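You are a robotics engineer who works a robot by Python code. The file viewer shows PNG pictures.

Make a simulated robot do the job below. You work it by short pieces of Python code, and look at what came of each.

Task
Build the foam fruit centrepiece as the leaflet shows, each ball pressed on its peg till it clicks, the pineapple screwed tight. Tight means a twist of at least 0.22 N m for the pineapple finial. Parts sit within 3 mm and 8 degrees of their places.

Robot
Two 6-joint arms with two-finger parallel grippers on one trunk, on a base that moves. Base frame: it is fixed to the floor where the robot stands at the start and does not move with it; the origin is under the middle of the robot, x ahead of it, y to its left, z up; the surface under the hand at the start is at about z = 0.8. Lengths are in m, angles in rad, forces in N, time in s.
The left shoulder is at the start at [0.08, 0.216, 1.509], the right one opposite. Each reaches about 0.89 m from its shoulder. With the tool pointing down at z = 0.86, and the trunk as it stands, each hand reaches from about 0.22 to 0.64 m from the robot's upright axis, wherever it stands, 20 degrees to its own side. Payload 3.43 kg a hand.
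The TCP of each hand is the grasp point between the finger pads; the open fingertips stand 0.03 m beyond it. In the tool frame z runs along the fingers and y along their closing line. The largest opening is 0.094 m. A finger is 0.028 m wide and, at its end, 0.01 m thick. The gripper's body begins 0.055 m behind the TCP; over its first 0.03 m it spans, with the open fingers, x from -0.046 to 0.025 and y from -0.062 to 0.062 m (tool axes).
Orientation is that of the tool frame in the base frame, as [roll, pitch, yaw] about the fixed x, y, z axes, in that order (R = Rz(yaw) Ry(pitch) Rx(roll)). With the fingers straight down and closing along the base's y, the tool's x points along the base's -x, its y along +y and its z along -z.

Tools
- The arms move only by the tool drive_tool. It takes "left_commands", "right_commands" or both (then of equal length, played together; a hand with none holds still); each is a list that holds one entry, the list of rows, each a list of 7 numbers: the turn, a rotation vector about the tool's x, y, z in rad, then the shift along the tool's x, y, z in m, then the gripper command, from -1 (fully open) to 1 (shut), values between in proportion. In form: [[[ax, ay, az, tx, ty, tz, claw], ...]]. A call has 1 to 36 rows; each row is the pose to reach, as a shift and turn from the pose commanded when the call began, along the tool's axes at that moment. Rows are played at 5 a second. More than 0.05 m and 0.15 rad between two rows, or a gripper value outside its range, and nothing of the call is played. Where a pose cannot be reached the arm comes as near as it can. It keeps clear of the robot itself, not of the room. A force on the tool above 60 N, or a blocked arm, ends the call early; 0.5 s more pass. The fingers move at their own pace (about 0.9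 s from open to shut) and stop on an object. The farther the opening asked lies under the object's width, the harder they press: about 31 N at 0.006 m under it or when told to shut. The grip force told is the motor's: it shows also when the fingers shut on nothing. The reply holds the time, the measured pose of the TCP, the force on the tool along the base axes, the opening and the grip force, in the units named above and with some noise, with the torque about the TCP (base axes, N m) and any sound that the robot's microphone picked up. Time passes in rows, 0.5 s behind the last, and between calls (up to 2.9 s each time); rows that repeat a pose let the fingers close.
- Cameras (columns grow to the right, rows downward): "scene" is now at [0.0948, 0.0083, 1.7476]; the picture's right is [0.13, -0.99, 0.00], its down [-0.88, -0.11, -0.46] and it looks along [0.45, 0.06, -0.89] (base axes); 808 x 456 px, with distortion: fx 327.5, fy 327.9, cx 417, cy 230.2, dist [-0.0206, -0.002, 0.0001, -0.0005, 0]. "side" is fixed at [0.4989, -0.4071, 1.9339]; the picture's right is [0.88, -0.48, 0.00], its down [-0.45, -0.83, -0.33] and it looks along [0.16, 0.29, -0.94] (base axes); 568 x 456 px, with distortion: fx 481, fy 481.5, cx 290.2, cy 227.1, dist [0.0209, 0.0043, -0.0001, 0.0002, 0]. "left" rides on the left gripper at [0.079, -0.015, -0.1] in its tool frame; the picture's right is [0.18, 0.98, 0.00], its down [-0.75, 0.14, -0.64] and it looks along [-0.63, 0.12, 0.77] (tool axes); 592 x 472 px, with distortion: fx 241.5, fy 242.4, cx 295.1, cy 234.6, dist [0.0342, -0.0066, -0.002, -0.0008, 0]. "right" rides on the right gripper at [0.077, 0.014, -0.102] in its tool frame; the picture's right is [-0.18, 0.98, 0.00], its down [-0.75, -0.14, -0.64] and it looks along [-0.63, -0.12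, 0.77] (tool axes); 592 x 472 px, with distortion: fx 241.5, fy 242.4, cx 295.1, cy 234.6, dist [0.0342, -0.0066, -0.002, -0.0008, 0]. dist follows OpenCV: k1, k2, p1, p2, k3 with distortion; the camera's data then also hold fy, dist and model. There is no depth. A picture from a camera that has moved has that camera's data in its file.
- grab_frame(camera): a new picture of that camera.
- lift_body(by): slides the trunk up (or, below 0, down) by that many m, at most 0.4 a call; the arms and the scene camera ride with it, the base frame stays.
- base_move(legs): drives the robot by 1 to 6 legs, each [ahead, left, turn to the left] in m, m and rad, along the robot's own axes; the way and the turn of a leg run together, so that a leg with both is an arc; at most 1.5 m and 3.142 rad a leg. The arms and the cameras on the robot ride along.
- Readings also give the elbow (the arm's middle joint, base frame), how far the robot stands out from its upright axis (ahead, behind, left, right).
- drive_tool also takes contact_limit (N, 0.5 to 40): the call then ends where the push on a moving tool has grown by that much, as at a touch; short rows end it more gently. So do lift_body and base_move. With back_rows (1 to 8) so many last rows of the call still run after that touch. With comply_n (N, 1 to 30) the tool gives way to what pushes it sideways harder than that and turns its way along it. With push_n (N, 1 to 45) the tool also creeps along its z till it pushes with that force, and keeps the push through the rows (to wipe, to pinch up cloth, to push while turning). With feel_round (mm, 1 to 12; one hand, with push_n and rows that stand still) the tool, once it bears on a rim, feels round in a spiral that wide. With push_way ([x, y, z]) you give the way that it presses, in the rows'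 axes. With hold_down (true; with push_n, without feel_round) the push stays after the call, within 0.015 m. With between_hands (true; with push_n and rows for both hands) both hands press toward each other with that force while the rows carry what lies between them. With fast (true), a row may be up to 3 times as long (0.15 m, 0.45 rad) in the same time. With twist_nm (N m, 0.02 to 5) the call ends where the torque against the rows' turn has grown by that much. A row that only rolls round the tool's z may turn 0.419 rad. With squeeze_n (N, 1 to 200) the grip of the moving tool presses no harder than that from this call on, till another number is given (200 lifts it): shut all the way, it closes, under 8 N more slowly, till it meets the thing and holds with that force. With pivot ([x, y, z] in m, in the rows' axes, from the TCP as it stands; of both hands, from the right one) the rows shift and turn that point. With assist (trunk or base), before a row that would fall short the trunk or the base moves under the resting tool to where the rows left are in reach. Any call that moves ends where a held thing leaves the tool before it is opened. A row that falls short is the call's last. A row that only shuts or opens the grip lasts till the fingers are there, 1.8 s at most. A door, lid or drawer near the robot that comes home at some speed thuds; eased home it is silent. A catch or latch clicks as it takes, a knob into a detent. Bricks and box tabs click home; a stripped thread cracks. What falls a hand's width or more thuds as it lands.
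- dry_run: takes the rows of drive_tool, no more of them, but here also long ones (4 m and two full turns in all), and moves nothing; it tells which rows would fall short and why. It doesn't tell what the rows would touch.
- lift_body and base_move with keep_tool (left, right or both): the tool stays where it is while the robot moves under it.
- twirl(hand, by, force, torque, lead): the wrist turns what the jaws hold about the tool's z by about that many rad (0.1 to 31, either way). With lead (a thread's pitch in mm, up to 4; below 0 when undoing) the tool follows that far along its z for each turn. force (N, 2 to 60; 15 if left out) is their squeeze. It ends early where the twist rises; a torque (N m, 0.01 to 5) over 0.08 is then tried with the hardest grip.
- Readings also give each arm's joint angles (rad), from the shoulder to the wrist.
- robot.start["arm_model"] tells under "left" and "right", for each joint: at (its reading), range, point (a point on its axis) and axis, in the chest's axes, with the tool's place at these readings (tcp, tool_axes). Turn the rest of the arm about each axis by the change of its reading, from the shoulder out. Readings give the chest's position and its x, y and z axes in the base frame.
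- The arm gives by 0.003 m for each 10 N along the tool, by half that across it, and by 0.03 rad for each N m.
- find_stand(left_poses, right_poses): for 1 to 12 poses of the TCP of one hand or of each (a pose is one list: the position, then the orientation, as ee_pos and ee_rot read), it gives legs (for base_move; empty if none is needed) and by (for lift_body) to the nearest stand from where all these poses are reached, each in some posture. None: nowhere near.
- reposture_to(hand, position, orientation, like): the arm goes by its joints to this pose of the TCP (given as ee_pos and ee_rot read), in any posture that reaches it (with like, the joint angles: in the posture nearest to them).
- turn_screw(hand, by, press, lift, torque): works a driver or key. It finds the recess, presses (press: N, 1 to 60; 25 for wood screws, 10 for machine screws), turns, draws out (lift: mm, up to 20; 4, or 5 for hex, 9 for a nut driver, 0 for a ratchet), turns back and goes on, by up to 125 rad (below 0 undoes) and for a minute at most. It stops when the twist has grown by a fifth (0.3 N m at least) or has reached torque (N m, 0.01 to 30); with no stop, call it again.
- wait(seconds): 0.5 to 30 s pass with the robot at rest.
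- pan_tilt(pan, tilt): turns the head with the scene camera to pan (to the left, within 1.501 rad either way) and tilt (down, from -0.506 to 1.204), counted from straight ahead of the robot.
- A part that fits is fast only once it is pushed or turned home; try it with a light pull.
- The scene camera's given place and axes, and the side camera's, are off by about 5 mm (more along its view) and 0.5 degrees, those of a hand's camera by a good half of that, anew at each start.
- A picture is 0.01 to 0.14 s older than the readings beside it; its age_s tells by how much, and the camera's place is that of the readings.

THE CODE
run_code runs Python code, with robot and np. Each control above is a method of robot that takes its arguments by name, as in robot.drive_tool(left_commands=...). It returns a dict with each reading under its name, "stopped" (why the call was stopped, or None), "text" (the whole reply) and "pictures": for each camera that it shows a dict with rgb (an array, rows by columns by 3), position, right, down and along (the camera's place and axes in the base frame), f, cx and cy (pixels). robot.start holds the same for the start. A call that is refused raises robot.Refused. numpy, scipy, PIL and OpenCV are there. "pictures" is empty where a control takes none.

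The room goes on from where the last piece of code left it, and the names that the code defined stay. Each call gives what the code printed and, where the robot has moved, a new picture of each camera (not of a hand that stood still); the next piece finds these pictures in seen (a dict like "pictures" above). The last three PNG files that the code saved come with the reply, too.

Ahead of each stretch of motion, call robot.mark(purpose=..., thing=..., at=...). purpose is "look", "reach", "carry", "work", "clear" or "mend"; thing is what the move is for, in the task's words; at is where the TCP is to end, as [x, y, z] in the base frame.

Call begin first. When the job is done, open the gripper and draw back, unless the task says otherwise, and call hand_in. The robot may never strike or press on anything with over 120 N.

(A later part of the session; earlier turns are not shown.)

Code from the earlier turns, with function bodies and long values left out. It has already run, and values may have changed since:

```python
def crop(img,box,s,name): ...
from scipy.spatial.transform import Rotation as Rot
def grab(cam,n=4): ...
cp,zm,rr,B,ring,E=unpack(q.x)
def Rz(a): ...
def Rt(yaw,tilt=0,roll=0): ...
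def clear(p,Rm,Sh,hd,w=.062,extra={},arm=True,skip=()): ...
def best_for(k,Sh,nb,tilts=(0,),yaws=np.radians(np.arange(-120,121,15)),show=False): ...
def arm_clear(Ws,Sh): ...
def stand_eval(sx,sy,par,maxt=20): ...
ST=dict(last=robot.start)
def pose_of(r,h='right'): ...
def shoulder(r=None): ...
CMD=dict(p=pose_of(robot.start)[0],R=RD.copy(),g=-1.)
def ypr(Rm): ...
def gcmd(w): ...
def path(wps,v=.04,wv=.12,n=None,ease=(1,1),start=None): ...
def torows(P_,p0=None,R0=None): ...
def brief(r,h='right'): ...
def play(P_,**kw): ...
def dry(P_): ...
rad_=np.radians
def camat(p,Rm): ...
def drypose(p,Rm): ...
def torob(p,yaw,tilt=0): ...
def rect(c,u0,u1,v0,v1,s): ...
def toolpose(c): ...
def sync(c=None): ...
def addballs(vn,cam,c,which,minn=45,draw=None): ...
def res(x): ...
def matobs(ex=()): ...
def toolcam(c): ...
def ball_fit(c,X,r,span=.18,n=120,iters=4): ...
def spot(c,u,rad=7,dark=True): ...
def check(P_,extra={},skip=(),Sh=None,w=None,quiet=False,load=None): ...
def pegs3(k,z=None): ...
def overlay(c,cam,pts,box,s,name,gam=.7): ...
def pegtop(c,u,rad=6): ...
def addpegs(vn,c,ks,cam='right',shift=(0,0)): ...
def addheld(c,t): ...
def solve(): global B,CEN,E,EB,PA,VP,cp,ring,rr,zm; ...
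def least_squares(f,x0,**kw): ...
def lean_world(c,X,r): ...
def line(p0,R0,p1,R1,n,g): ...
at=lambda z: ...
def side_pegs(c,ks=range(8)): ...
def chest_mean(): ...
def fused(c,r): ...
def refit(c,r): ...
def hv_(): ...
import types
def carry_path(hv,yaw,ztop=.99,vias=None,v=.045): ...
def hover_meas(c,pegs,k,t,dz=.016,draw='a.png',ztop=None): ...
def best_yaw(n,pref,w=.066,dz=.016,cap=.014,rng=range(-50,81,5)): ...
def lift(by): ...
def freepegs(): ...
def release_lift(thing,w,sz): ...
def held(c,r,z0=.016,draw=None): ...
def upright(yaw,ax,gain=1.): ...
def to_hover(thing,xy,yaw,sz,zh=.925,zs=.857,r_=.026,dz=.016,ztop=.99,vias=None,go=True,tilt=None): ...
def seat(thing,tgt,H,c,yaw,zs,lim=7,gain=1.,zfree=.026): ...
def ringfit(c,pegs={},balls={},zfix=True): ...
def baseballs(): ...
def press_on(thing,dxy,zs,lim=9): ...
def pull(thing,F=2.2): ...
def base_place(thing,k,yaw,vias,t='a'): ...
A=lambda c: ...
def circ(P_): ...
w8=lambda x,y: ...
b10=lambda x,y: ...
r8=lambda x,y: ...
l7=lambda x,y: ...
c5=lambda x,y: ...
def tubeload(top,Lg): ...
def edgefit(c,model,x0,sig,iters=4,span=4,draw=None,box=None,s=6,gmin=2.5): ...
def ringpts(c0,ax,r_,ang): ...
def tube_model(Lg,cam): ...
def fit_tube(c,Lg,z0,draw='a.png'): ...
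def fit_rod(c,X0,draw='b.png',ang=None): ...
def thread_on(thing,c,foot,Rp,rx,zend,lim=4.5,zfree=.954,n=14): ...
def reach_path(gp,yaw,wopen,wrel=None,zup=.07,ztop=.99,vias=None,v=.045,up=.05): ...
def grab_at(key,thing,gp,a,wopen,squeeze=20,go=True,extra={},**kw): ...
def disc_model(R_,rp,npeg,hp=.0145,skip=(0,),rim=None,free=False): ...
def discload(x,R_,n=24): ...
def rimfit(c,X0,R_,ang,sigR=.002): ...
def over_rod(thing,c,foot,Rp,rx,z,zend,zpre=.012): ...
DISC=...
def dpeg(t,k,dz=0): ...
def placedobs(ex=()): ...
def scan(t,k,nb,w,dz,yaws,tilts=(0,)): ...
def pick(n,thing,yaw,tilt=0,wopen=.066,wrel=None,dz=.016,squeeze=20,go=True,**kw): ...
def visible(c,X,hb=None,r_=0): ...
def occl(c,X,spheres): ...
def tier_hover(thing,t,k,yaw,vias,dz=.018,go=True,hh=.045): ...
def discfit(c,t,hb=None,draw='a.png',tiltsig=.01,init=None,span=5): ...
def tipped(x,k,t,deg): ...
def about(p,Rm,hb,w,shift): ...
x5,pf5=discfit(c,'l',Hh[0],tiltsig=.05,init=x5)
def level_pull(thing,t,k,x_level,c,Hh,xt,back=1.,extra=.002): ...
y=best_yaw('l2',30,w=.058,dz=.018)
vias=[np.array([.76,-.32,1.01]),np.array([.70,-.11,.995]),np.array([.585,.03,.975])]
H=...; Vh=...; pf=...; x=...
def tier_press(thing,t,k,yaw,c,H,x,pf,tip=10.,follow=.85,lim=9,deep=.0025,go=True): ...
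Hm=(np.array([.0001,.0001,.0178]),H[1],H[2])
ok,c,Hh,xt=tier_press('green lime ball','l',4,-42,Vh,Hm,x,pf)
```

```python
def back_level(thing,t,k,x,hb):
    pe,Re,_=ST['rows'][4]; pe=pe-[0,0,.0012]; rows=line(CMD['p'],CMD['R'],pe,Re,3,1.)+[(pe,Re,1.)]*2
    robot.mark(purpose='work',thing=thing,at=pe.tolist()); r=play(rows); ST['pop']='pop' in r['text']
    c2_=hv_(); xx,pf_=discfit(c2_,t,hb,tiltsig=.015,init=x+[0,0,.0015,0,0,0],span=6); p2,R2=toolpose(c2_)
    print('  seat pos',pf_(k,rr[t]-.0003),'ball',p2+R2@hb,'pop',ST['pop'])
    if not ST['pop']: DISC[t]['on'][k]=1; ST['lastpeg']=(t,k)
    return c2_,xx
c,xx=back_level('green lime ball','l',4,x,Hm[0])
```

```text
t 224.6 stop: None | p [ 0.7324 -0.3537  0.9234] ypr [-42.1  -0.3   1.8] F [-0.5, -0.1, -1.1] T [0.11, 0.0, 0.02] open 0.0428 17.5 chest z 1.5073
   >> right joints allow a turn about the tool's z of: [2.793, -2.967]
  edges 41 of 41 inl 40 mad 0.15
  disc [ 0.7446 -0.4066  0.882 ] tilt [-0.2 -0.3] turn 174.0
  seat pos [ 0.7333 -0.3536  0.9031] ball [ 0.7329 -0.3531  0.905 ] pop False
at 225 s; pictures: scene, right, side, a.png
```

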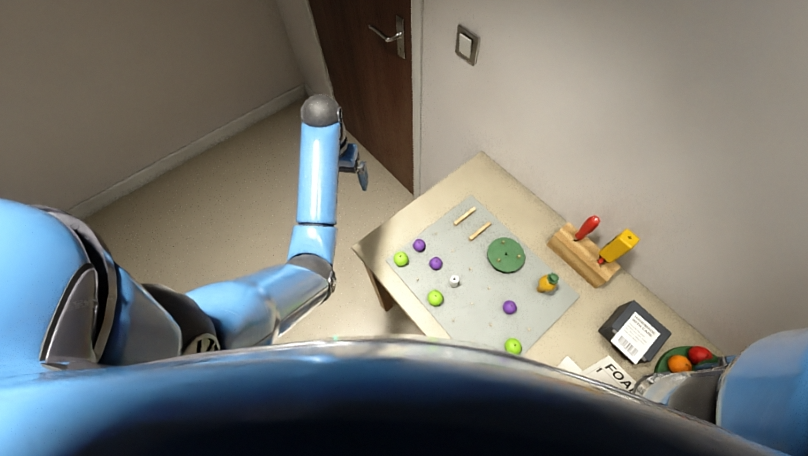

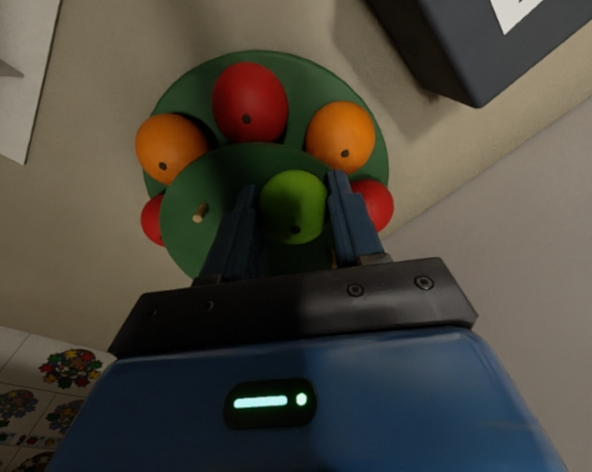

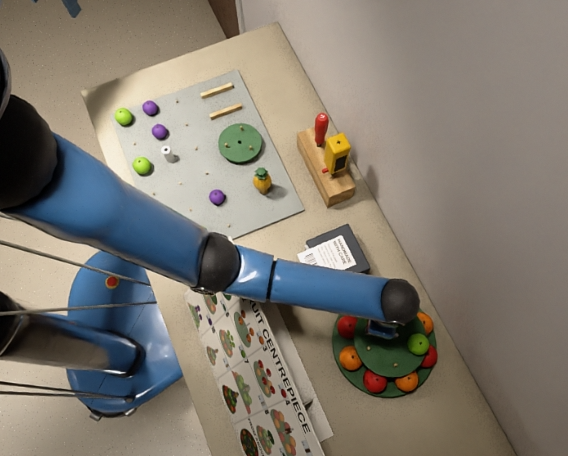

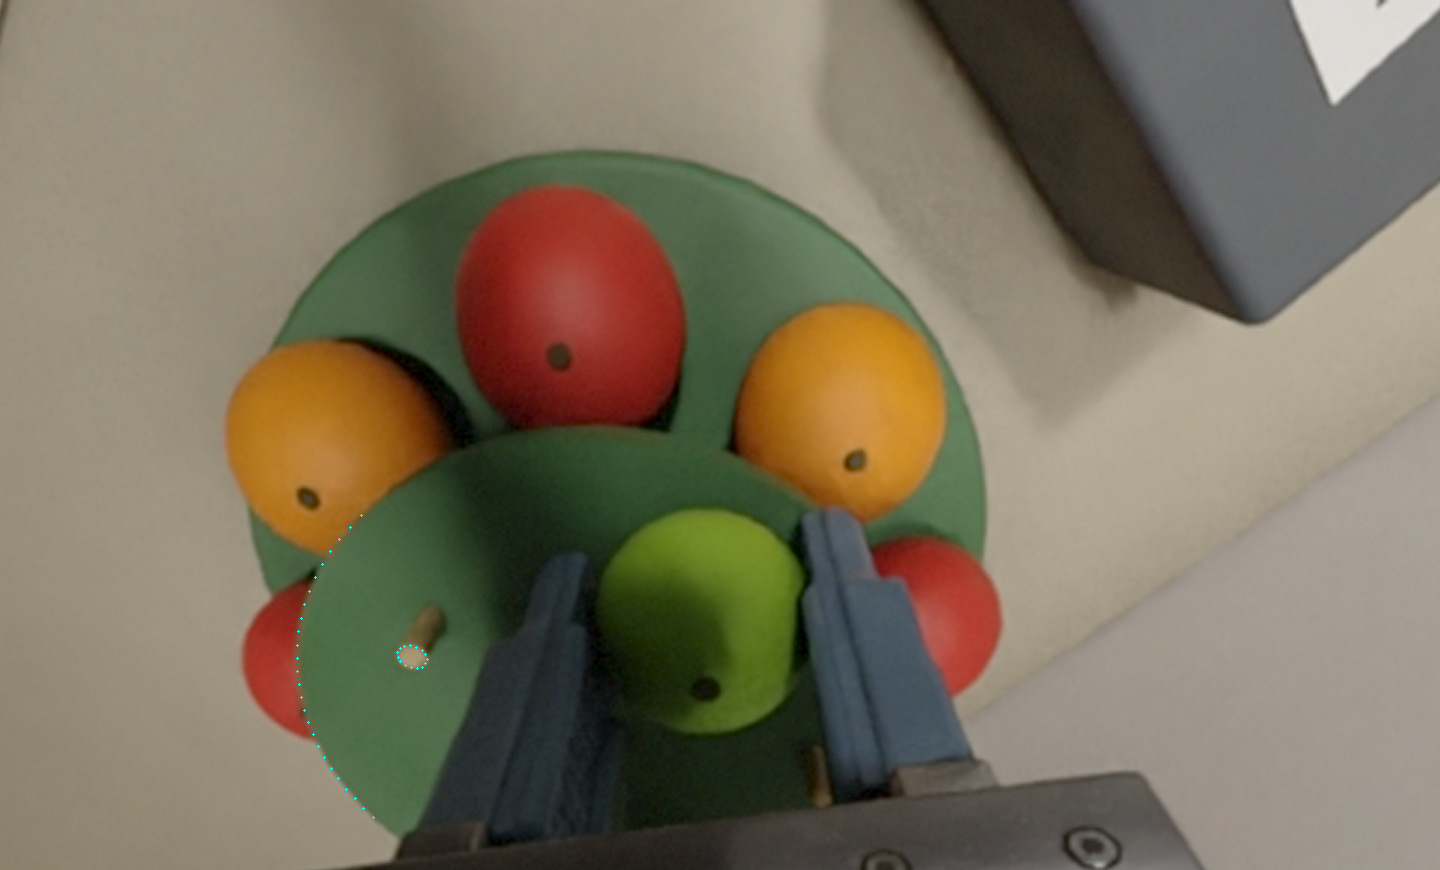

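```python
def sim_press(t,k,yaw,tilt,on,tip=10,dz=.018,w=None):
    d=DISC[t]; old=d['on']; d['on']={j:1 for j in on}; obs=placedobs([(t,k)]); d['on']=old
    Rp=Rt(rad_(yaw),rad_(tilt)); a=d['th']+2*np.pi*k/d['n']; u=np.array([np.cos(a),np.sin(a),0]); ww=np.array([-u[1],u[0],0]); s0=dpeg(t,k,rr[t]); piv=np.r_[d['c'],d['z']-.006]+.011*u; hb=np.array([0,0,dz])
    M=Rot.from_rotvec(ww*rad_(tip)).as_matrix(); Rm=Rot.from_rotvec(ww*rad_(tip)*.85).as_matrix()@Rp
    S_,hd_=shoulder(); ot,_,Dd=clear(piv+M@(s0-[0,0,.0025]-piv)-Rm@hb,Rm,S_,hd_,w=2*rr[t],extra={k_:v for k_,v in obs.items() if k_=='placed' or (t=='p' and k_=='on_l')},skip=('tube',))
    o=[clear(s0+[0,0,z]-Rp@hb,Rp,S_,hd_,w=w or 2*rr[t]+.009,extra=obs,skip=('tube',))[0] for z in (.002,.015,.03)]
    o={a_:min(q_[a_] for q_ in o) for a_ in o[0]}
    print(t,k,yaw,tilt,'reach %.3f'%Dd,'level',{a_:round(b*1000) for a_,b in o.items() if b<.025},'tipped',{a_:round(b*1000) for a_,b in ot.items() if b<.03})
for yaw,tl in ((-22,8),(-22,10),(10,10),(20,10),(30,10)): sim_press('l',1,yaw,tl,[2,4])
for yaw,tl in ((-58,6),(-58,8)): sim_press('l',3,yaw,tl,[1,2,4])
for yaw,tl in ((-94,0),(86,0)): sim_press('l',0,yaw,tl,[1,2,3,4])
for yaw,tl in ((-50,0),(-40,0),(-30,0),(-10,0),(0,0),(10,0)): sim_press('l',0,yaw,tl,[2,4])
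```

```text
l 1 -22 8 reach 0.664 level {'rod': 7, 'MID': 10, 'on_l': 15} tipped {'rod': 19, 'placed': 13}
l 1 -22 10 reach 0.660 level {'rod': 7, 'MID': 9, 'on_l': 15} tipped {'rod': 19, 'placed': 13}
l 1 10 10 reach 0.674 level {'rod': 11, 'MID': 9, 'pegs_l': 22} tipped {'rod': 17, 'placed': 11}
l 1 20 10 reach 0.679 level {'rod': 16, 'MID': 9, 'pegs_l': 22} tipped {'rod': 19, 'placed': 10}
l 1 30 10 reach 0.685 level {'rod': 22, 'placed': 24, 'MID': 9, 'on_l': 25, 'pegs_l': 24} tipped {'rod': 24, 'placed': 8}
l 3 -58 6 reach 0.667 level {'rod': 8, 'placed': 24, 'MID': 10, 'on_l': 15} tipped {'rod': 19, 'placed': 8}
l 3 -58 8 reach 0.662 level {'rod': 8, 'placed': 24, 'MID': 10, 'on_l': 15} tipped {'rod': 19, 'placed': 7}
l 0 -94 0 reach 0.602 level {'rod': 6, 'MID': 12, 'on_l': 16} tipped {'rod': 18, 'placed': 9}
l 0 86 0 reach 0.602 level {'rod': 6, 'MID': 12, 'on_l': 16} tipped {'rod': 18, 'placed': 9}
l 0 -50 0 reach 0.602 level {'rod': 18, 'MID': 12, 'on_l': 5} tipped {'rod': 21, 'placed': 11}
l 0 -40 0 reach 0.602 level {'rod': 24, 'MID': 12, 'on_l': 6} tipped {'rod': 26, 'placed': 12}
l 0 -30 0 reach 0.602 level {'MID': 12, 'on_l': 5} tipped {'placed': 14}
l 0 -10 0 reach 0.602 level {'MID': 12, 'on_l': 5} tipped {'placed': 19}
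l 0 0 0 reach 0.602 level {'MID': 12, 'on_l': 8, 'pegs_l': 23} tipped {'placed': 20}
l 0 10 0 reach 0.602 level {'MID': 12, 'on_l': 14, 'pegs_l': 21} tipped {'placed': 17}
at 225 s; pictures: none, as the robot has not moved
```

```python
DISC['l']['th']=rad_(175.0)
y=best_yaw('l1',30,w=.058,dz=.018)
vias=[np.array([.725,-.27,.995]),np.array([.70,-.11,.99]),np.array([.585,.01,.965])]
H,Vg=pick('l1','green lime ball',y,tilt=10,wopen=.058,wrel=.054,dz=.018,vias=vias,up=.06); Hg=H
Vh,H,x,pf=tier_hover('green lime ball','l',1,10,[np.array([.585,.01,.965]),np.array([.705,-.11,1.0]),np.array([.715,-.36,1.015])])
```

```text
yaw l1 (0.014, 30)
18 rows; clear {'rod': (0.024, 1), 'tube': (0.035, 0), 'pine': (0.041, 10), 'table': (0.009, 17), 'placed': (0.04, 0), 'MID': (0.023, 0), 'pegs_l': (0.025, 0)} reach 0.606 q1 1.32 q4 2.14 q6 -1.80 q7 -0.01..0.07
t 230.4 stop: None | p [0.4867 0.0241 0.8444] ypr [30.  10.3 -0.1] F [-0.3, 0.9, 0.7] T [0.01, -0.03, -0.01] open 0.0428 18.4 chest z 1.5073
   >> right joints allow a turn about the tool's z of: [2.967, -2.967]
pose err [0.3 0.1 0.6]
held [ 0.2  0.1 17.8] inl 97 stem lean deg [ 0.3 -0.5]
19 rows; clear {'leaf': (0.025, 6), 'rod': (0.011, 17), 'table': (0.022, 0), 'L_rod': (0.016, 16), 'L_pegs_l': (0.043, 18)} reach 0.616 q1 1.53 q4 2.12 q6 -1.76 q7 -1.05..0.04
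5 rows; clear {'rod': (0.012, 4), 'placed': (0.021, 4), 'MID': (0.004, 4), 'on_l': (0.031, 3), 'pegs_l': (0.022, 4)} reach 0.651 q1 1.53 q4 1.08 q6 -1.49 q7 -1.09..-1.06
t 231.9 stop: None | p [0.545  0.0134 0.9474] ypr [27.2 10.   0. ] F [-0.9, -0.1, 0.0] T [0.01, -0.01, -0.01] open 0.0428 17.9 chest z 1.5064
   >> right hand out of reach, approached as far as the arm can: row 5 (row 5: the arm would meet the robot's body; short by 0.04 m and 0.035 rad) | right joints allow a turn about the tool's z of: [3.142, -2.793]
pose err [-176.5  470.4  -33. ]
held [ 0.1  0.1 17.9] inl 100 stem lean deg [ 0.7 -0.7]
Traceback (most recent call last):
  File "code67", line 40, in tier_hover
    c=hv_(); print('pose err',((toolpose(c)[0]-CMD['p'])*1000).round(1)); H=held(c,r_,dz); x,pf=discfit(c,t,H[0]); PIC[t+str(k)]=c
                                                                                                ~~~~~~~^^^^^^^^^^
  File "code69", line 17, in discfit
    x=edgefit(ca,m,x0,[.004,.004,.0012,tiltsig,tiltsig,.06],span=span,iters=5,draw=draw,box=(60,0,540,290),s=3)
  File "code56", line 6, in edgefit
    X,X2=model(x); u=proj(c,X); t=proj(c,X2)-u; t/=np.linalg.norm(t,axis=1)[:,None]; nrm=np.c_[-t[:,1],t[:,0]]
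                     ~~~~^^^^^
  File "code2", line 13, in proj
    p,_=cv2.projectPoints(Y,np.zeros(3),np.zeros(3),K_of(c),np.array(c['dist'],float)); return p[:,0,:]
                                                                                               ~^^^^^^^
TypeError: 'NoneType' object is not subscriptable
at 232 s; pictures: scene, right, side
```

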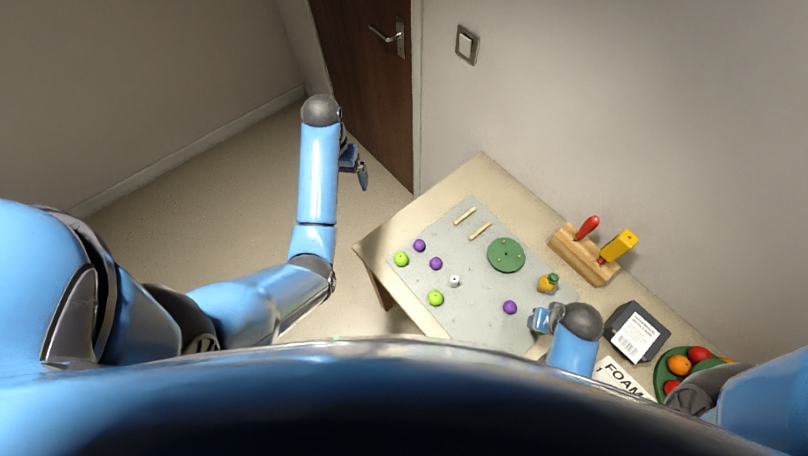

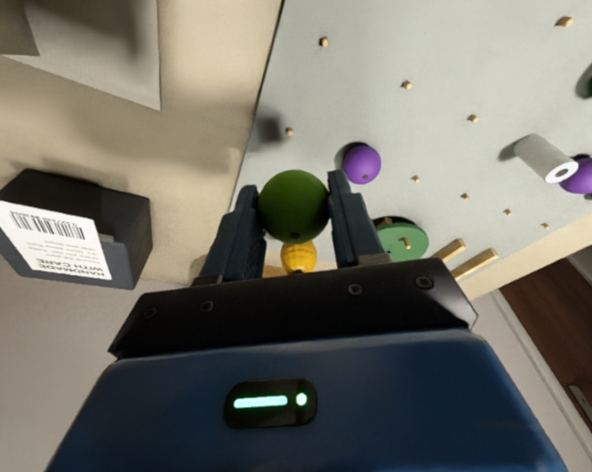

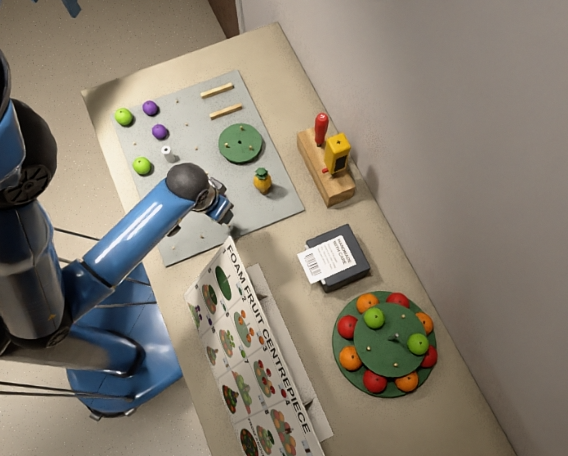

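```python
c=hv_(); CMD['p'],CMD['R']=toolpose(c); print(CMD['p'],np.degrees(ypr(CMD['R'])))
_play=play
def play(P_,**kw):
    if len(P_)>12 and not kw.get('contact_limit'):
        d=robot.dry_run(right_commands=[torows(P_)]); assert 'every row' in d['text'],d['text']
    r=_play(P_,**kw); assert 'out of reach' not in r['text']; return r
a=(rad_(10),rad_(10)); Rm=Rt(*a); seatp=dpeg('l',1,rr['l']-.001)-.018*Rm[:,2]; hv=seatp+[0,0,.061]
Pd=path([([.615,.0,.965],(rad_(22),rad_(10)),None),([.71,-.11,.995],(rad_(15),rad_(10)),None),([.712,-.36,1.018],a,None),(hv,a,None)],v=.045)
check(Pd,{**matobs(),**placedobs()},w=.043,load=[0,0,.018,.0216]); dry(Pd)
```

```text
[0.5441 0.0144 0.9471] [27.3803  9.9986  0.0121]
16 rows; clear {'leaf': (0.033, 4), 'rod': (0.011, 14), 'pine': (0.04, 2), 'L_rod': (0.017, 13), 'L_pegs_l': (0.043, 15)} reach 0.614 q1 1.52 q4 2.12 q6 -1.77 q7 -1.05..-0.13
dry: right hand would fall short: row 2, 3, 4, 5, 6, 7, 8, 9, 10, 11, 12, 13, 14, 15, 16 (row 2: the arm would meet the robot's body; short by 0.025 m and 0.035 rad; another posture of the arm reaches the last pose; with assist the robot looks for a place from which the rows are in reach)
at 232 s; pictures: scene, side
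```

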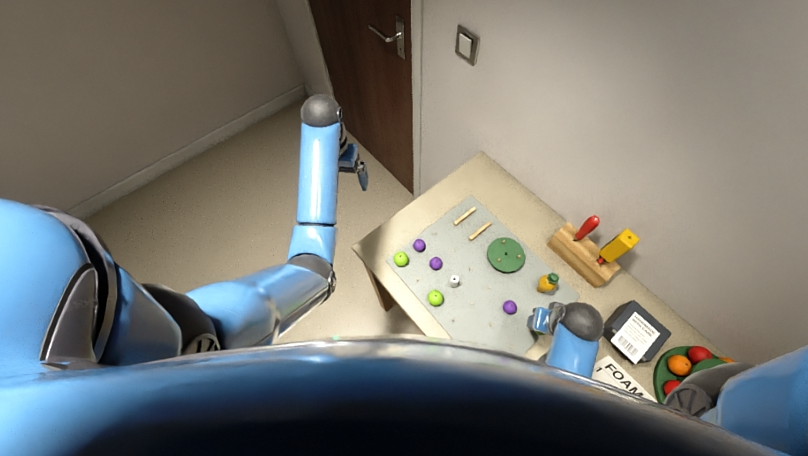

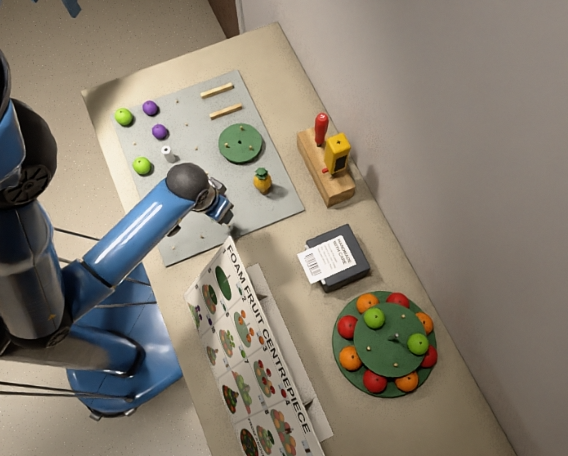

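```python
for v1,t1 in (([.62,.03,.975],4),([.62,.04,.975],0),([.61,.055,.97],0)):
    Pd=path([(v1,(rad_(24),rad_(t1)),None),([.715,-.10,1.0],(rad_(15),rad_(6)),None),([.708,-.36,1.018],a,None),(hv,a,None)],v=.045)
    m,qs,Dd=check(Pd,{**matobs(),**placedobs()},w=.043,load=[0,0,.018,.0216]); d=dry(Pd)
    if 'every row' in d['text']: break
if 'every row' in d['text'] and min(v[0] for v in m.values())>.009:
    robot.mark(purpose='carry',thing='green lime ball',at=seatp.tolist())
    r=play(Pd); Vh=hv_(); print('pose err',((toolpose(Vh)[0]-CMD['p'])*1000).round(1),np.degrees(ypr(toolpose(Vh)[1])-ypr(CMD['R'])))
    H=held(Vh,rr['l'],.018); x,pf=discfit(Vh,'l',H[0]); print(pf(1,.016))
```

```text
17 rows; clear {'rod': (0.011, 15), 'pine': (0.036, 3), 'L_rod': (0.018, 14), 'L_pine': (0.034, 3), 'L_pegs_l': (0.043, 16)} reach 0.614 q1 1.52 q4 2.12 q6 -1.79 q7 -1.05..-0.09
dry: every row is in reach
t 235.7 stop: None | p [ 0.7198 -0.4541  0.9812] ypr [10.2 10.1  0. ] F [-0.5, -0.3, 0.6] T [0.02, 0.01, -0.02] open 0.0428 17.7 chest z 1.5064
   >> right joints allow a turn about the tool's z of: [4.014, -1.92]
pose err [-1.   2.2  0.4] [0.2029 0.1434 0.0939]
held [ 0.6  0.1 17.2] inl 80 stem lean deg [ 1.4 -1.5]
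  edges 94 of 97 inl 79 mad 0.28
  disc [ 0.7457 -0.4046  0.882 ] tilt [-0.  -0.7] turn 173.6
[ 0.7232 -0.4539  0.8978]
at 236 s; pictures: scene, right, side, a.png
```

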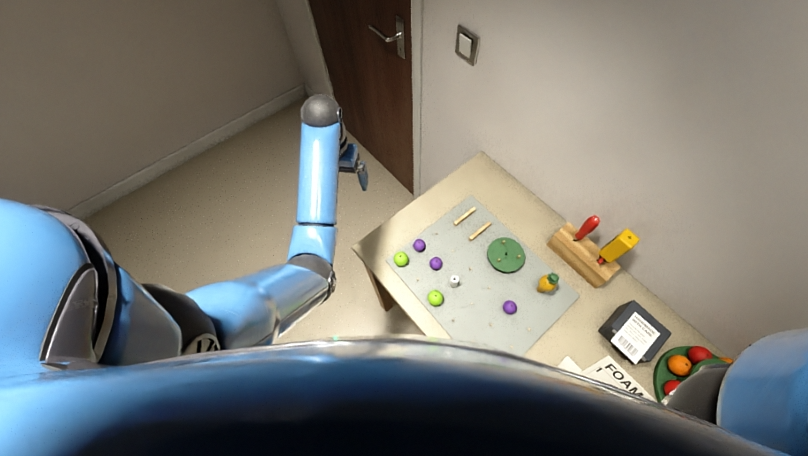

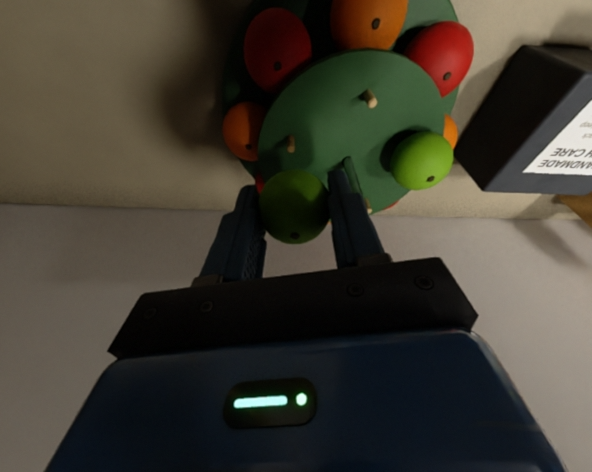

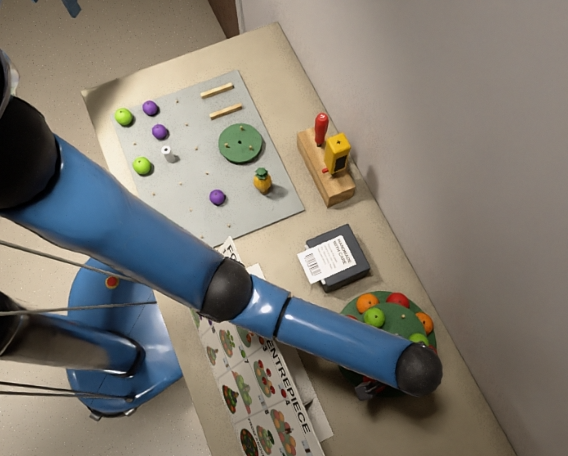

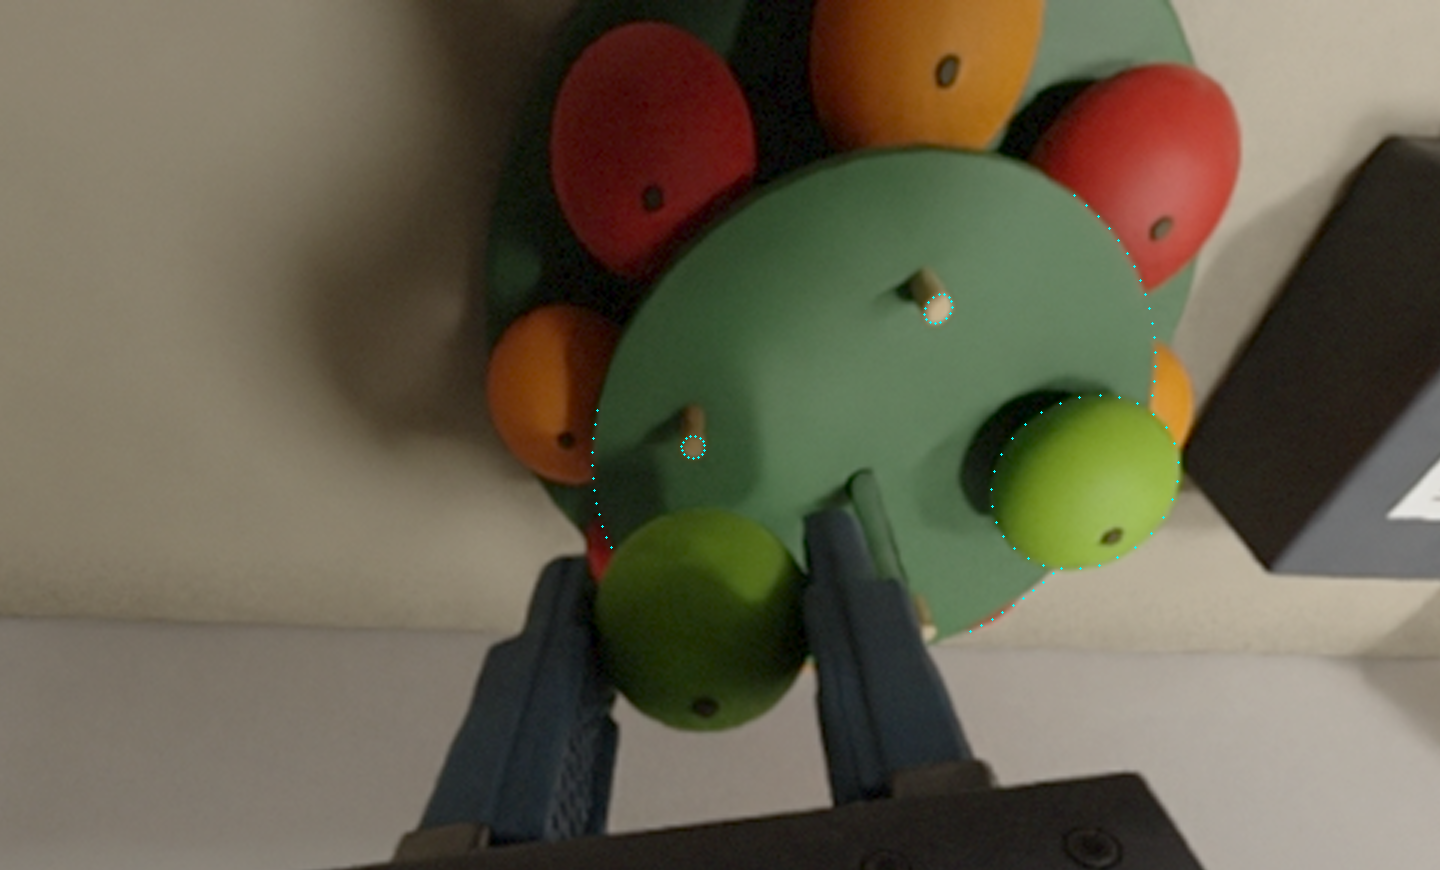

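```python
cd=discfit.__code__
def _sub(co,a_,b_): return co.replace(co_consts=tuple(_sub(k,a_,b_) if isinstance(k,types.CodeType) else (b_ if isinstance(k,float) and k==a_ else k) for k in co.co_consts))
discfit.__code__=_sub(cd,.0014,.0000001)
Hm=(np.array([.0002,.0001,.0178]),H[1],(H[2]+Hg[2])/2)
x,pf=discfit(Vh,'l',Hm[0],tiltsig=.005); print(pf(1,.016))
def back_level(thing,t,k,x,hb,want=176.):
    pe,Re,_=ST['rows'][4]; pe=pe-[0,0,.0012]; M=Rz(np.clip(rad_(want)-x[5],-.06,.06)); c0=np.r_[x[:2],0]; pe=c0+M@(pe-c0); Re=M@Re
    rows=line(CMD['p'],CMD['R'],pe,Re,3,1.)+[(pe,Re,1.)]*2
    robot.mark(purpose='work',thing=thing,at=pe.tolist()); r=play(rows); ST['pop']='pop' in r['text']
    c2_=hv_(); x0=x+[0,0,.0015,0,0,np.arctan2(M[1,0],M[0,0])]; xx,pf_=discfit(c2_,t,hb,tiltsig=.015,init=x0,span=6); p2,R2=toolpose(c2_)
    print('  seat pos',pf_(k,rr[t]),'ball',p2+R2@hb,'pop',ST['pop'])
    if not ST['pop']: DISC[t]['on'][k]=1; ST['lastpeg']=(t,k); DISC[t]['th']=xx[5]
    return c2_,xx
ok,c,Hh,xt=tier_press('green lime ball','l',1,10,Vh,Hm,x,pf)
if ok: c,xx=back_level('green lime ball','l',1,x,Hm[0])
```

```text
edges 93 of 97 inl 73 mad 0.22
  disc [ 0.7457 -0.4045  0.8811] tilt [-0.3 -0.2] turn 173.8
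[ 0.7235 -0.4538  0.8973]
11 rows; clear {'rod': (0.014, 4), 'placed': (0.012, 10), 'on_l': (0.029, 2)} reach 0.668 q1 1.57 q4 0.99 q6 -1.39 q7 -1.17..-1.06
t 236.7 stop: None | p [ 0.7206 -0.4546  0.9451] ypr [10.2  9.6 -0.8] F [0.5, 0.2, -0.1] T [-0.02, -0.01, -0.02] open 0.0428 18.7 chest z 1.5069
   >> right joints allow a turn about the tool's z of: [4.014, -1.92]
t 239.3 stop: None | p [ 0.7204 -0.4587  0.9129] ypr [ 8.8 14.3  6.5] F [-0.1, 0.5, 5.8] T [0.14, -0.04, 0.0] open 0.0428 18.8 chest z 1.5073
   >> right joints allow a turn about the tool's z of: [4.189, -1.745] | heard: snap
held [ 0.5  0.  16.7] inl 82 stem lean deg [ 6.9 -5.6]
  edges 60 of 60 inl 43 mad 0.27
  disc [ 0.747  -0.4033  0.883 ] tilt [ 9.7 -4.9] turn 175.2
  seat pos [ 0.7247 -0.4559  0.8937] ball [ 0.7235 -0.4566  0.8951]
t 240.4 stop: None | p [ 0.7252 -0.4551  0.9217] ypr [12.5  9.3 -0.9] F [-0.4, -0.4, -1.1] T [-0.04, 0.04, 0.05] open 0.0428 18.0 chest z 1.5078
   >> right joints allow a turn about the tool's z of: [4.014, -1.745]
  edges 63 of 63 inl 47 mad 0.27
  disc [ 0.7461 -0.4033  0.8822] tilt [-0.5  1.5] turn 177.8
  seat pos [ 0.7279 -0.4539  0.9048] ball [ 0.727  -0.4541  0.9038] pop False
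at 240 s; pictures: scene, right, side, a.png
```

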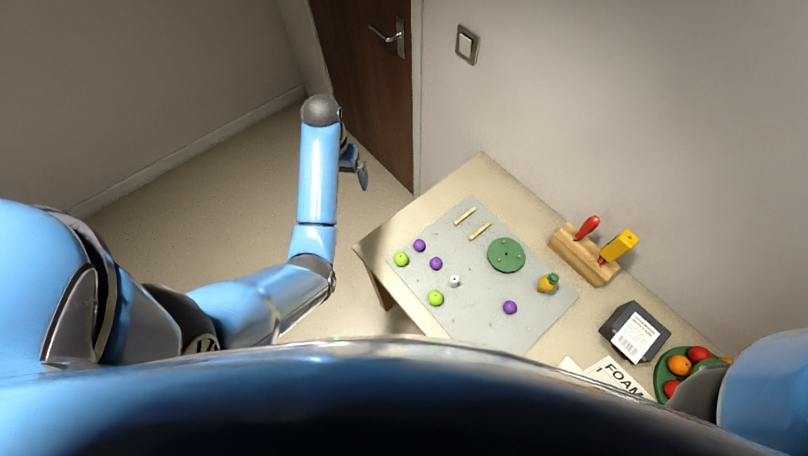

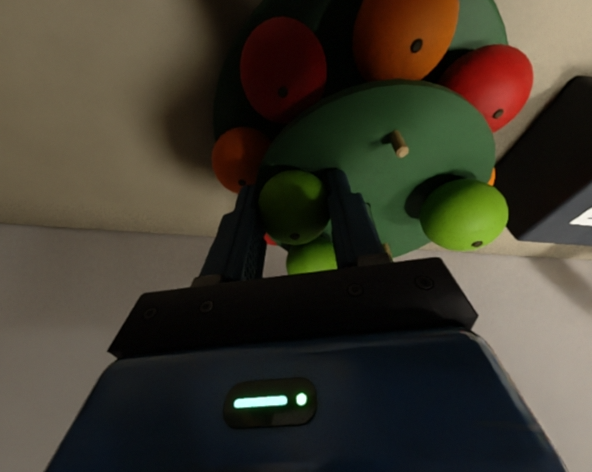

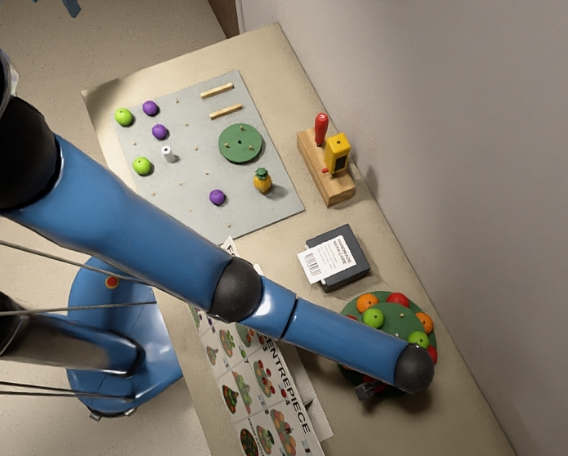

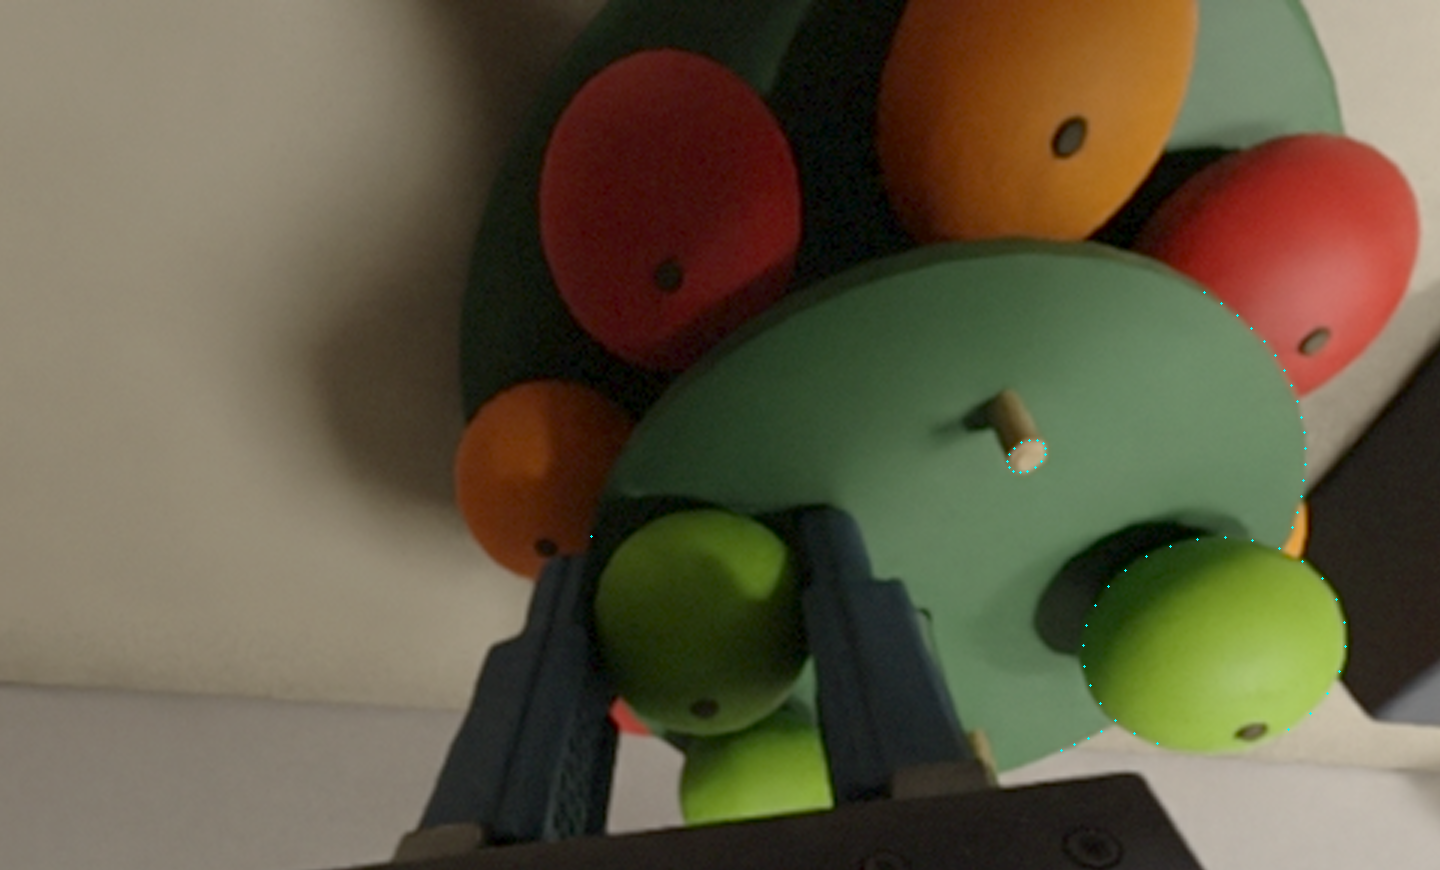

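```python
on=dict(DISC['l']['on']); DISC['l']['on']={}
Rr=DISC['l']; 
def seated_size(c,t,k,x):
    d=DISC[t]; ca=A(c); M=Rot.from_rotvec([x[3],x[4],0]).as_matrix(); a=x[5]+2*np.pi*k/d['n']; b0=x[:3]+M@np.array([d['rp']*np.cos(a),d['rp']*np.sin(a),0])
    dd,al,pts,inl=ball_fit(ca,b0+M[:,2]*rr[t],rr[t]); s=np.linalg.lstsq(np.c_[dd,-M[:,2]],b0-ca['position'],rcond=None)[0]
    print('radius %.4f height %.4f'%(s[0]*np.sin(al),s[1]),'miss',((ca['position']+dd*s[0]-b0-M[:,2]*s[1])*1000).round(1),inl.sum())
x_,_=discfit(Vh,'l',Hm[0],tiltsig=.003,init=x,draw=None,span=3); seated_size(Vh,'l',4,x_)
DISC['l']['on']=on
```

```text
edges 79 of 95 inl 75 mad 0.15
  disc [ 0.7457 -0.4046  0.8813] tilt [-0.3 -0.2] turn 173.6
radius 0.0218 height 0.0212 miss [ 0. -0.  0.] 113
at 240 s; pictures: none, as the robot has not moved
```

```python
rr['l']=.0218; discfit.__code__=_sub(cd,.0014,.0006); DISC['l']['th']=rad_(176.5); DISC['l']['c']=np.array([.745,-.4048])
y=best_yaw('l4',35,w=.058,dz=.018)
vias=[np.array([.708,-.35,1.015]),np.array([.705,-.11,1.0]),np.array([.57,.11,.98])]
Hg,Vg=pick('l4','green lime ball',y,tilt=6,wopen=.058,wrel=.053,dz=.018,vias=vias,up=.075)
crop(grab('side',1)['rgb'],(320,280,450,410),6,'b.png')
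v3=[np.array([.57,.12,.98]),np.array([.705,-.10,.995]),np.array([.775,-.28,1.0])]
Vh,H,x,pf=tier_hover('green lime ball','l',3,-57.5,v3)
```

```text
yaw l4 (0.014, 35)
25 rows; clear {'leaf': (0.044, 11), 'rod': (0.01, 0), 'tube': (0.034, 0), 'wt': (0.029, 22), 'pine': (0.044, 13), 'table': (0.01, 24), 'placed': (0.04, 0), 'MID': (0.022, 0), 'on_l': (0.031, 0), 'pegs_l': (0.024, 0)} reach 0.641 q1 1.52 q4 2.08 q6 -1.78 q7 -1.11..0.76
t 247.8 stop: None | p [0.434  0.264  0.8463] ypr [35.2  6.2 -0.2] F [1.9, -1.2, 0.0] T [-0.04, -0.02, 0.0] open 0.0429 17.3 chest z 1.5079
   >> right joints allow a turn about the tool's z of: [2.094, -3.665]
pose err [-2.6 -0.1  2.4]
held [-2.  -0.1 20.8] inl 90 stem lean deg [1.2 0.8]
22 rows; clear {'rod': (0.018, 21), 'wt': (0.031, 0), 'pine': (0.041, 9), 'table': (0.023, 0), 'on_l': (0.038, 20), 'L_rod': (0.03, 21), 'L_wt': (0.038, 0), 'L_pine': (0.039, 9), 'L_on_l': (0.044, 20), 'L_pegs_l': (0.043, 21)} reach 0.612 q1 1.25 q4 2.06 q6 -1.76 q7 0.40..0.76
5 rows; clear {'rod': (0.008, 2), 'placed': (0.02, 4), 'MID': (0.005, 4), 'on_l': (0.015, 3)} reach 0.647 q1 1.25 q4 1.11 q6 -1.49 q7 0.40..0.41
t 252.6 stop: None | p [ 0.7895 -0.3732  0.9817] ypr [-57.2   6.    0.3] F [-0.4, -0.4, -0.3] T [0.01, -0.01, -0.02] open 0.0429 17.0 chest z 1.5078
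   >> right joints allow a turn about the tool's z of: [2.618, -3.316]
pose err [0.4 1.  1.8]
held [-1.8  0.  20.3] inl 92 stem lean deg [ 0.7 -0.6]
  edges 130 of 131 inl 113 mad 0.20
  disc [ 0.745  -0.4064  0.8813] tilt [-0.2 -0.2] turn 177.5
  peg [ 0.79   -0.3766  0.8974] off [-0.6 -0.8  0.7]
at 253 s; pictures: scene, right, side, b.png, a.png
```

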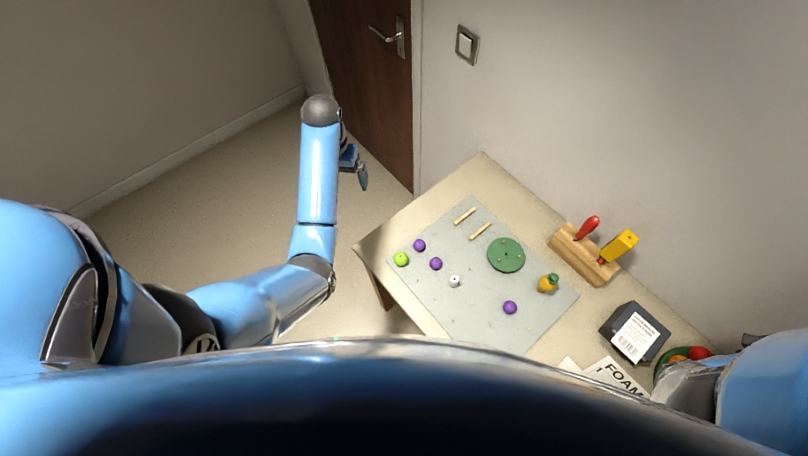

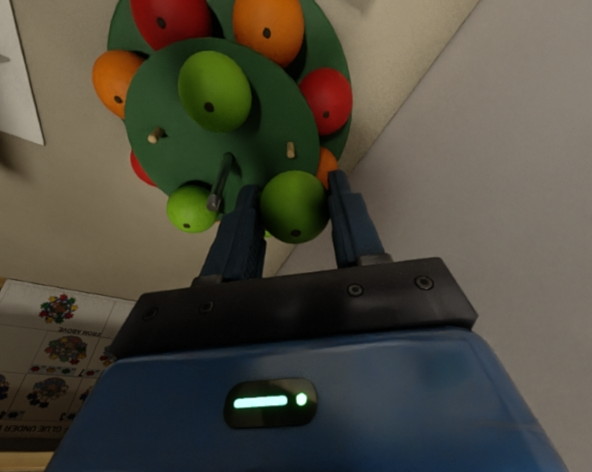

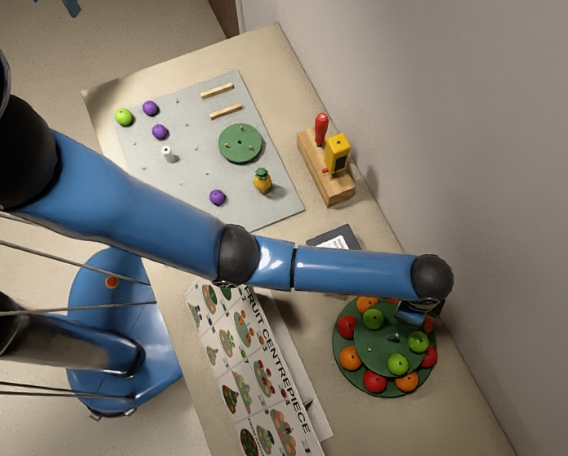

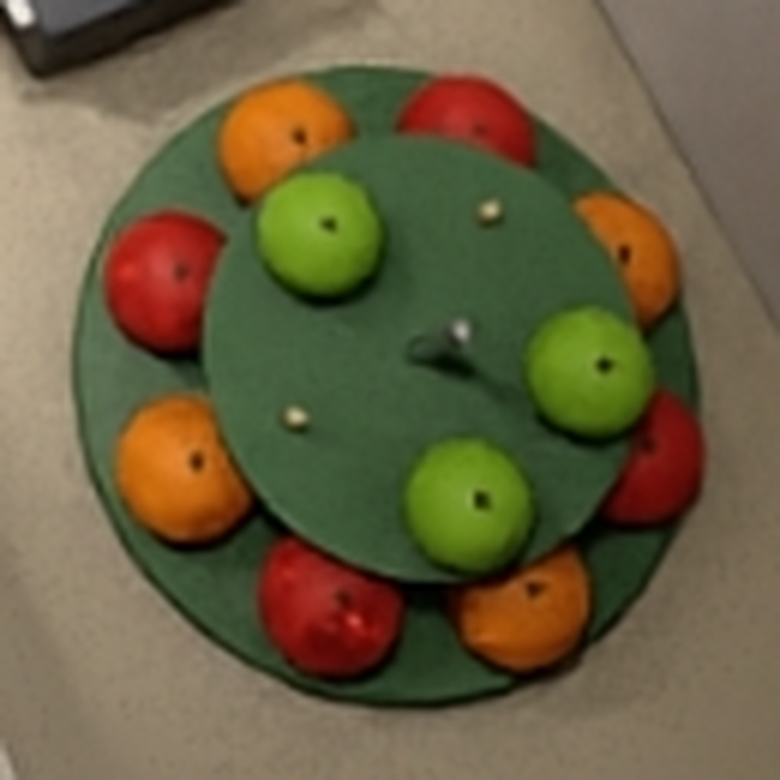

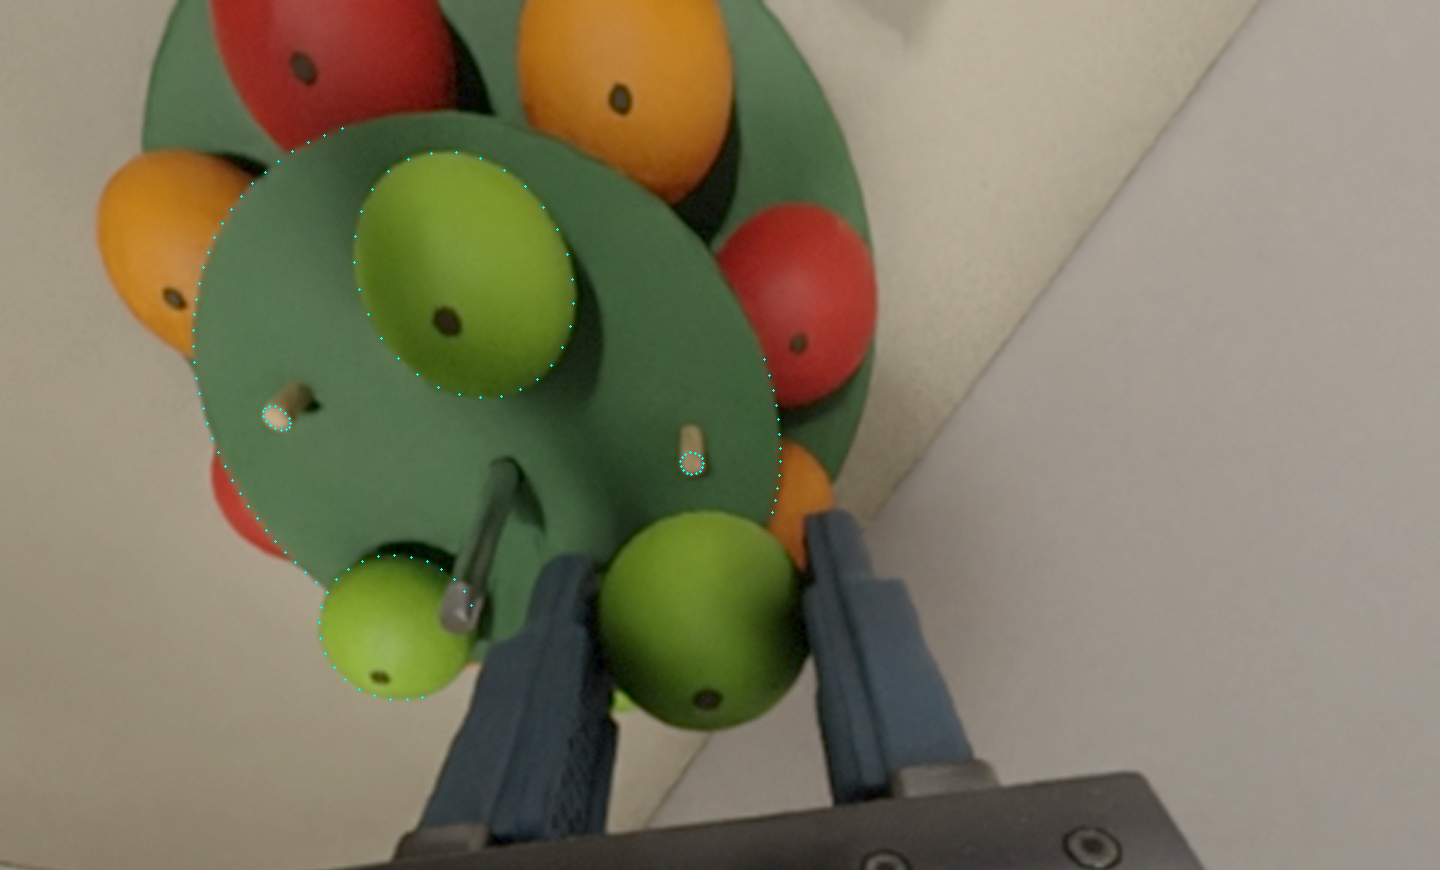

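```python
ok,c,Hh,xt=tier_press('green lime ball','l',3,-57,Vh,H,x,pf,deep=.0035)
if ok: c,xx=back_level('green lime ball','l',3,x,H[0])
```

```text
11 rows; clear {'wall': (0.04, 7), 'rod': (0.011, 0), 'placed': (0.009, 10), 'on_l': (0.015, 10)} reach 0.665 q1 1.26 q4 1.00 q6 -1.42 q7 0.39..0.49
t 253.7 stop: None | p [ 0.7889 -0.3729  0.9487] ypr [-56.7   5.4   0.1] F [0.5, 0.1, -0.1] T [-0.01, 0.0, 0.03] open 0.0429 17.6 chest z 1.5078
   >> right joints allow a turn about the tool's z of: [2.618, -3.316]
t 256.3 stop: None | p [ 0.7932 -0.3692  0.9153] ypr [-56.1   5.4  -9.1] F [-1.0, -0.8, 7.9] T [-0.09, 0.16, -0.02] open 0.0429 17.4 chest z 1.5077
   >> right joints allow a turn about the tool's z of: [2.443, -3.491] | heard: snap
held [-2.  -0.  20.3] inl 73 stem lean deg [1.4 7.5]
  edges 94 of 95 inl 88 mad 0.16
  disc [ 0.7451 -0.4057  0.8838] tilt [-5.7  8.1] turn 176.8
  seat pos [ 0.7929 -0.3747  0.8956] ball [ 0.7924 -0.3747  0.8952]
t 257.3 stop: None | p [ 0.7898 -0.3752  0.9245] ypr [-58.4   5.1  -0.1] F [0.6, -1.1, -1.2] T [0.04, -0.03, -0.01] open 0.0429 17.6 chest z 1.5073
   >> right joints allow a turn about the tool's z of: [2.443, -3.316]
  edges 98 of 98 inl 87 mad 0.17
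  disc [ 0.7457 -0.4058  0.8834] tilt [-0.1  0.3] turn 175.4
  seat pos [ 0.792  -0.3776  0.9049] ball [ 0.7917 -0.3775  0.9043] pop False
at 257 s; pictures: scene, right, side, a.png
```

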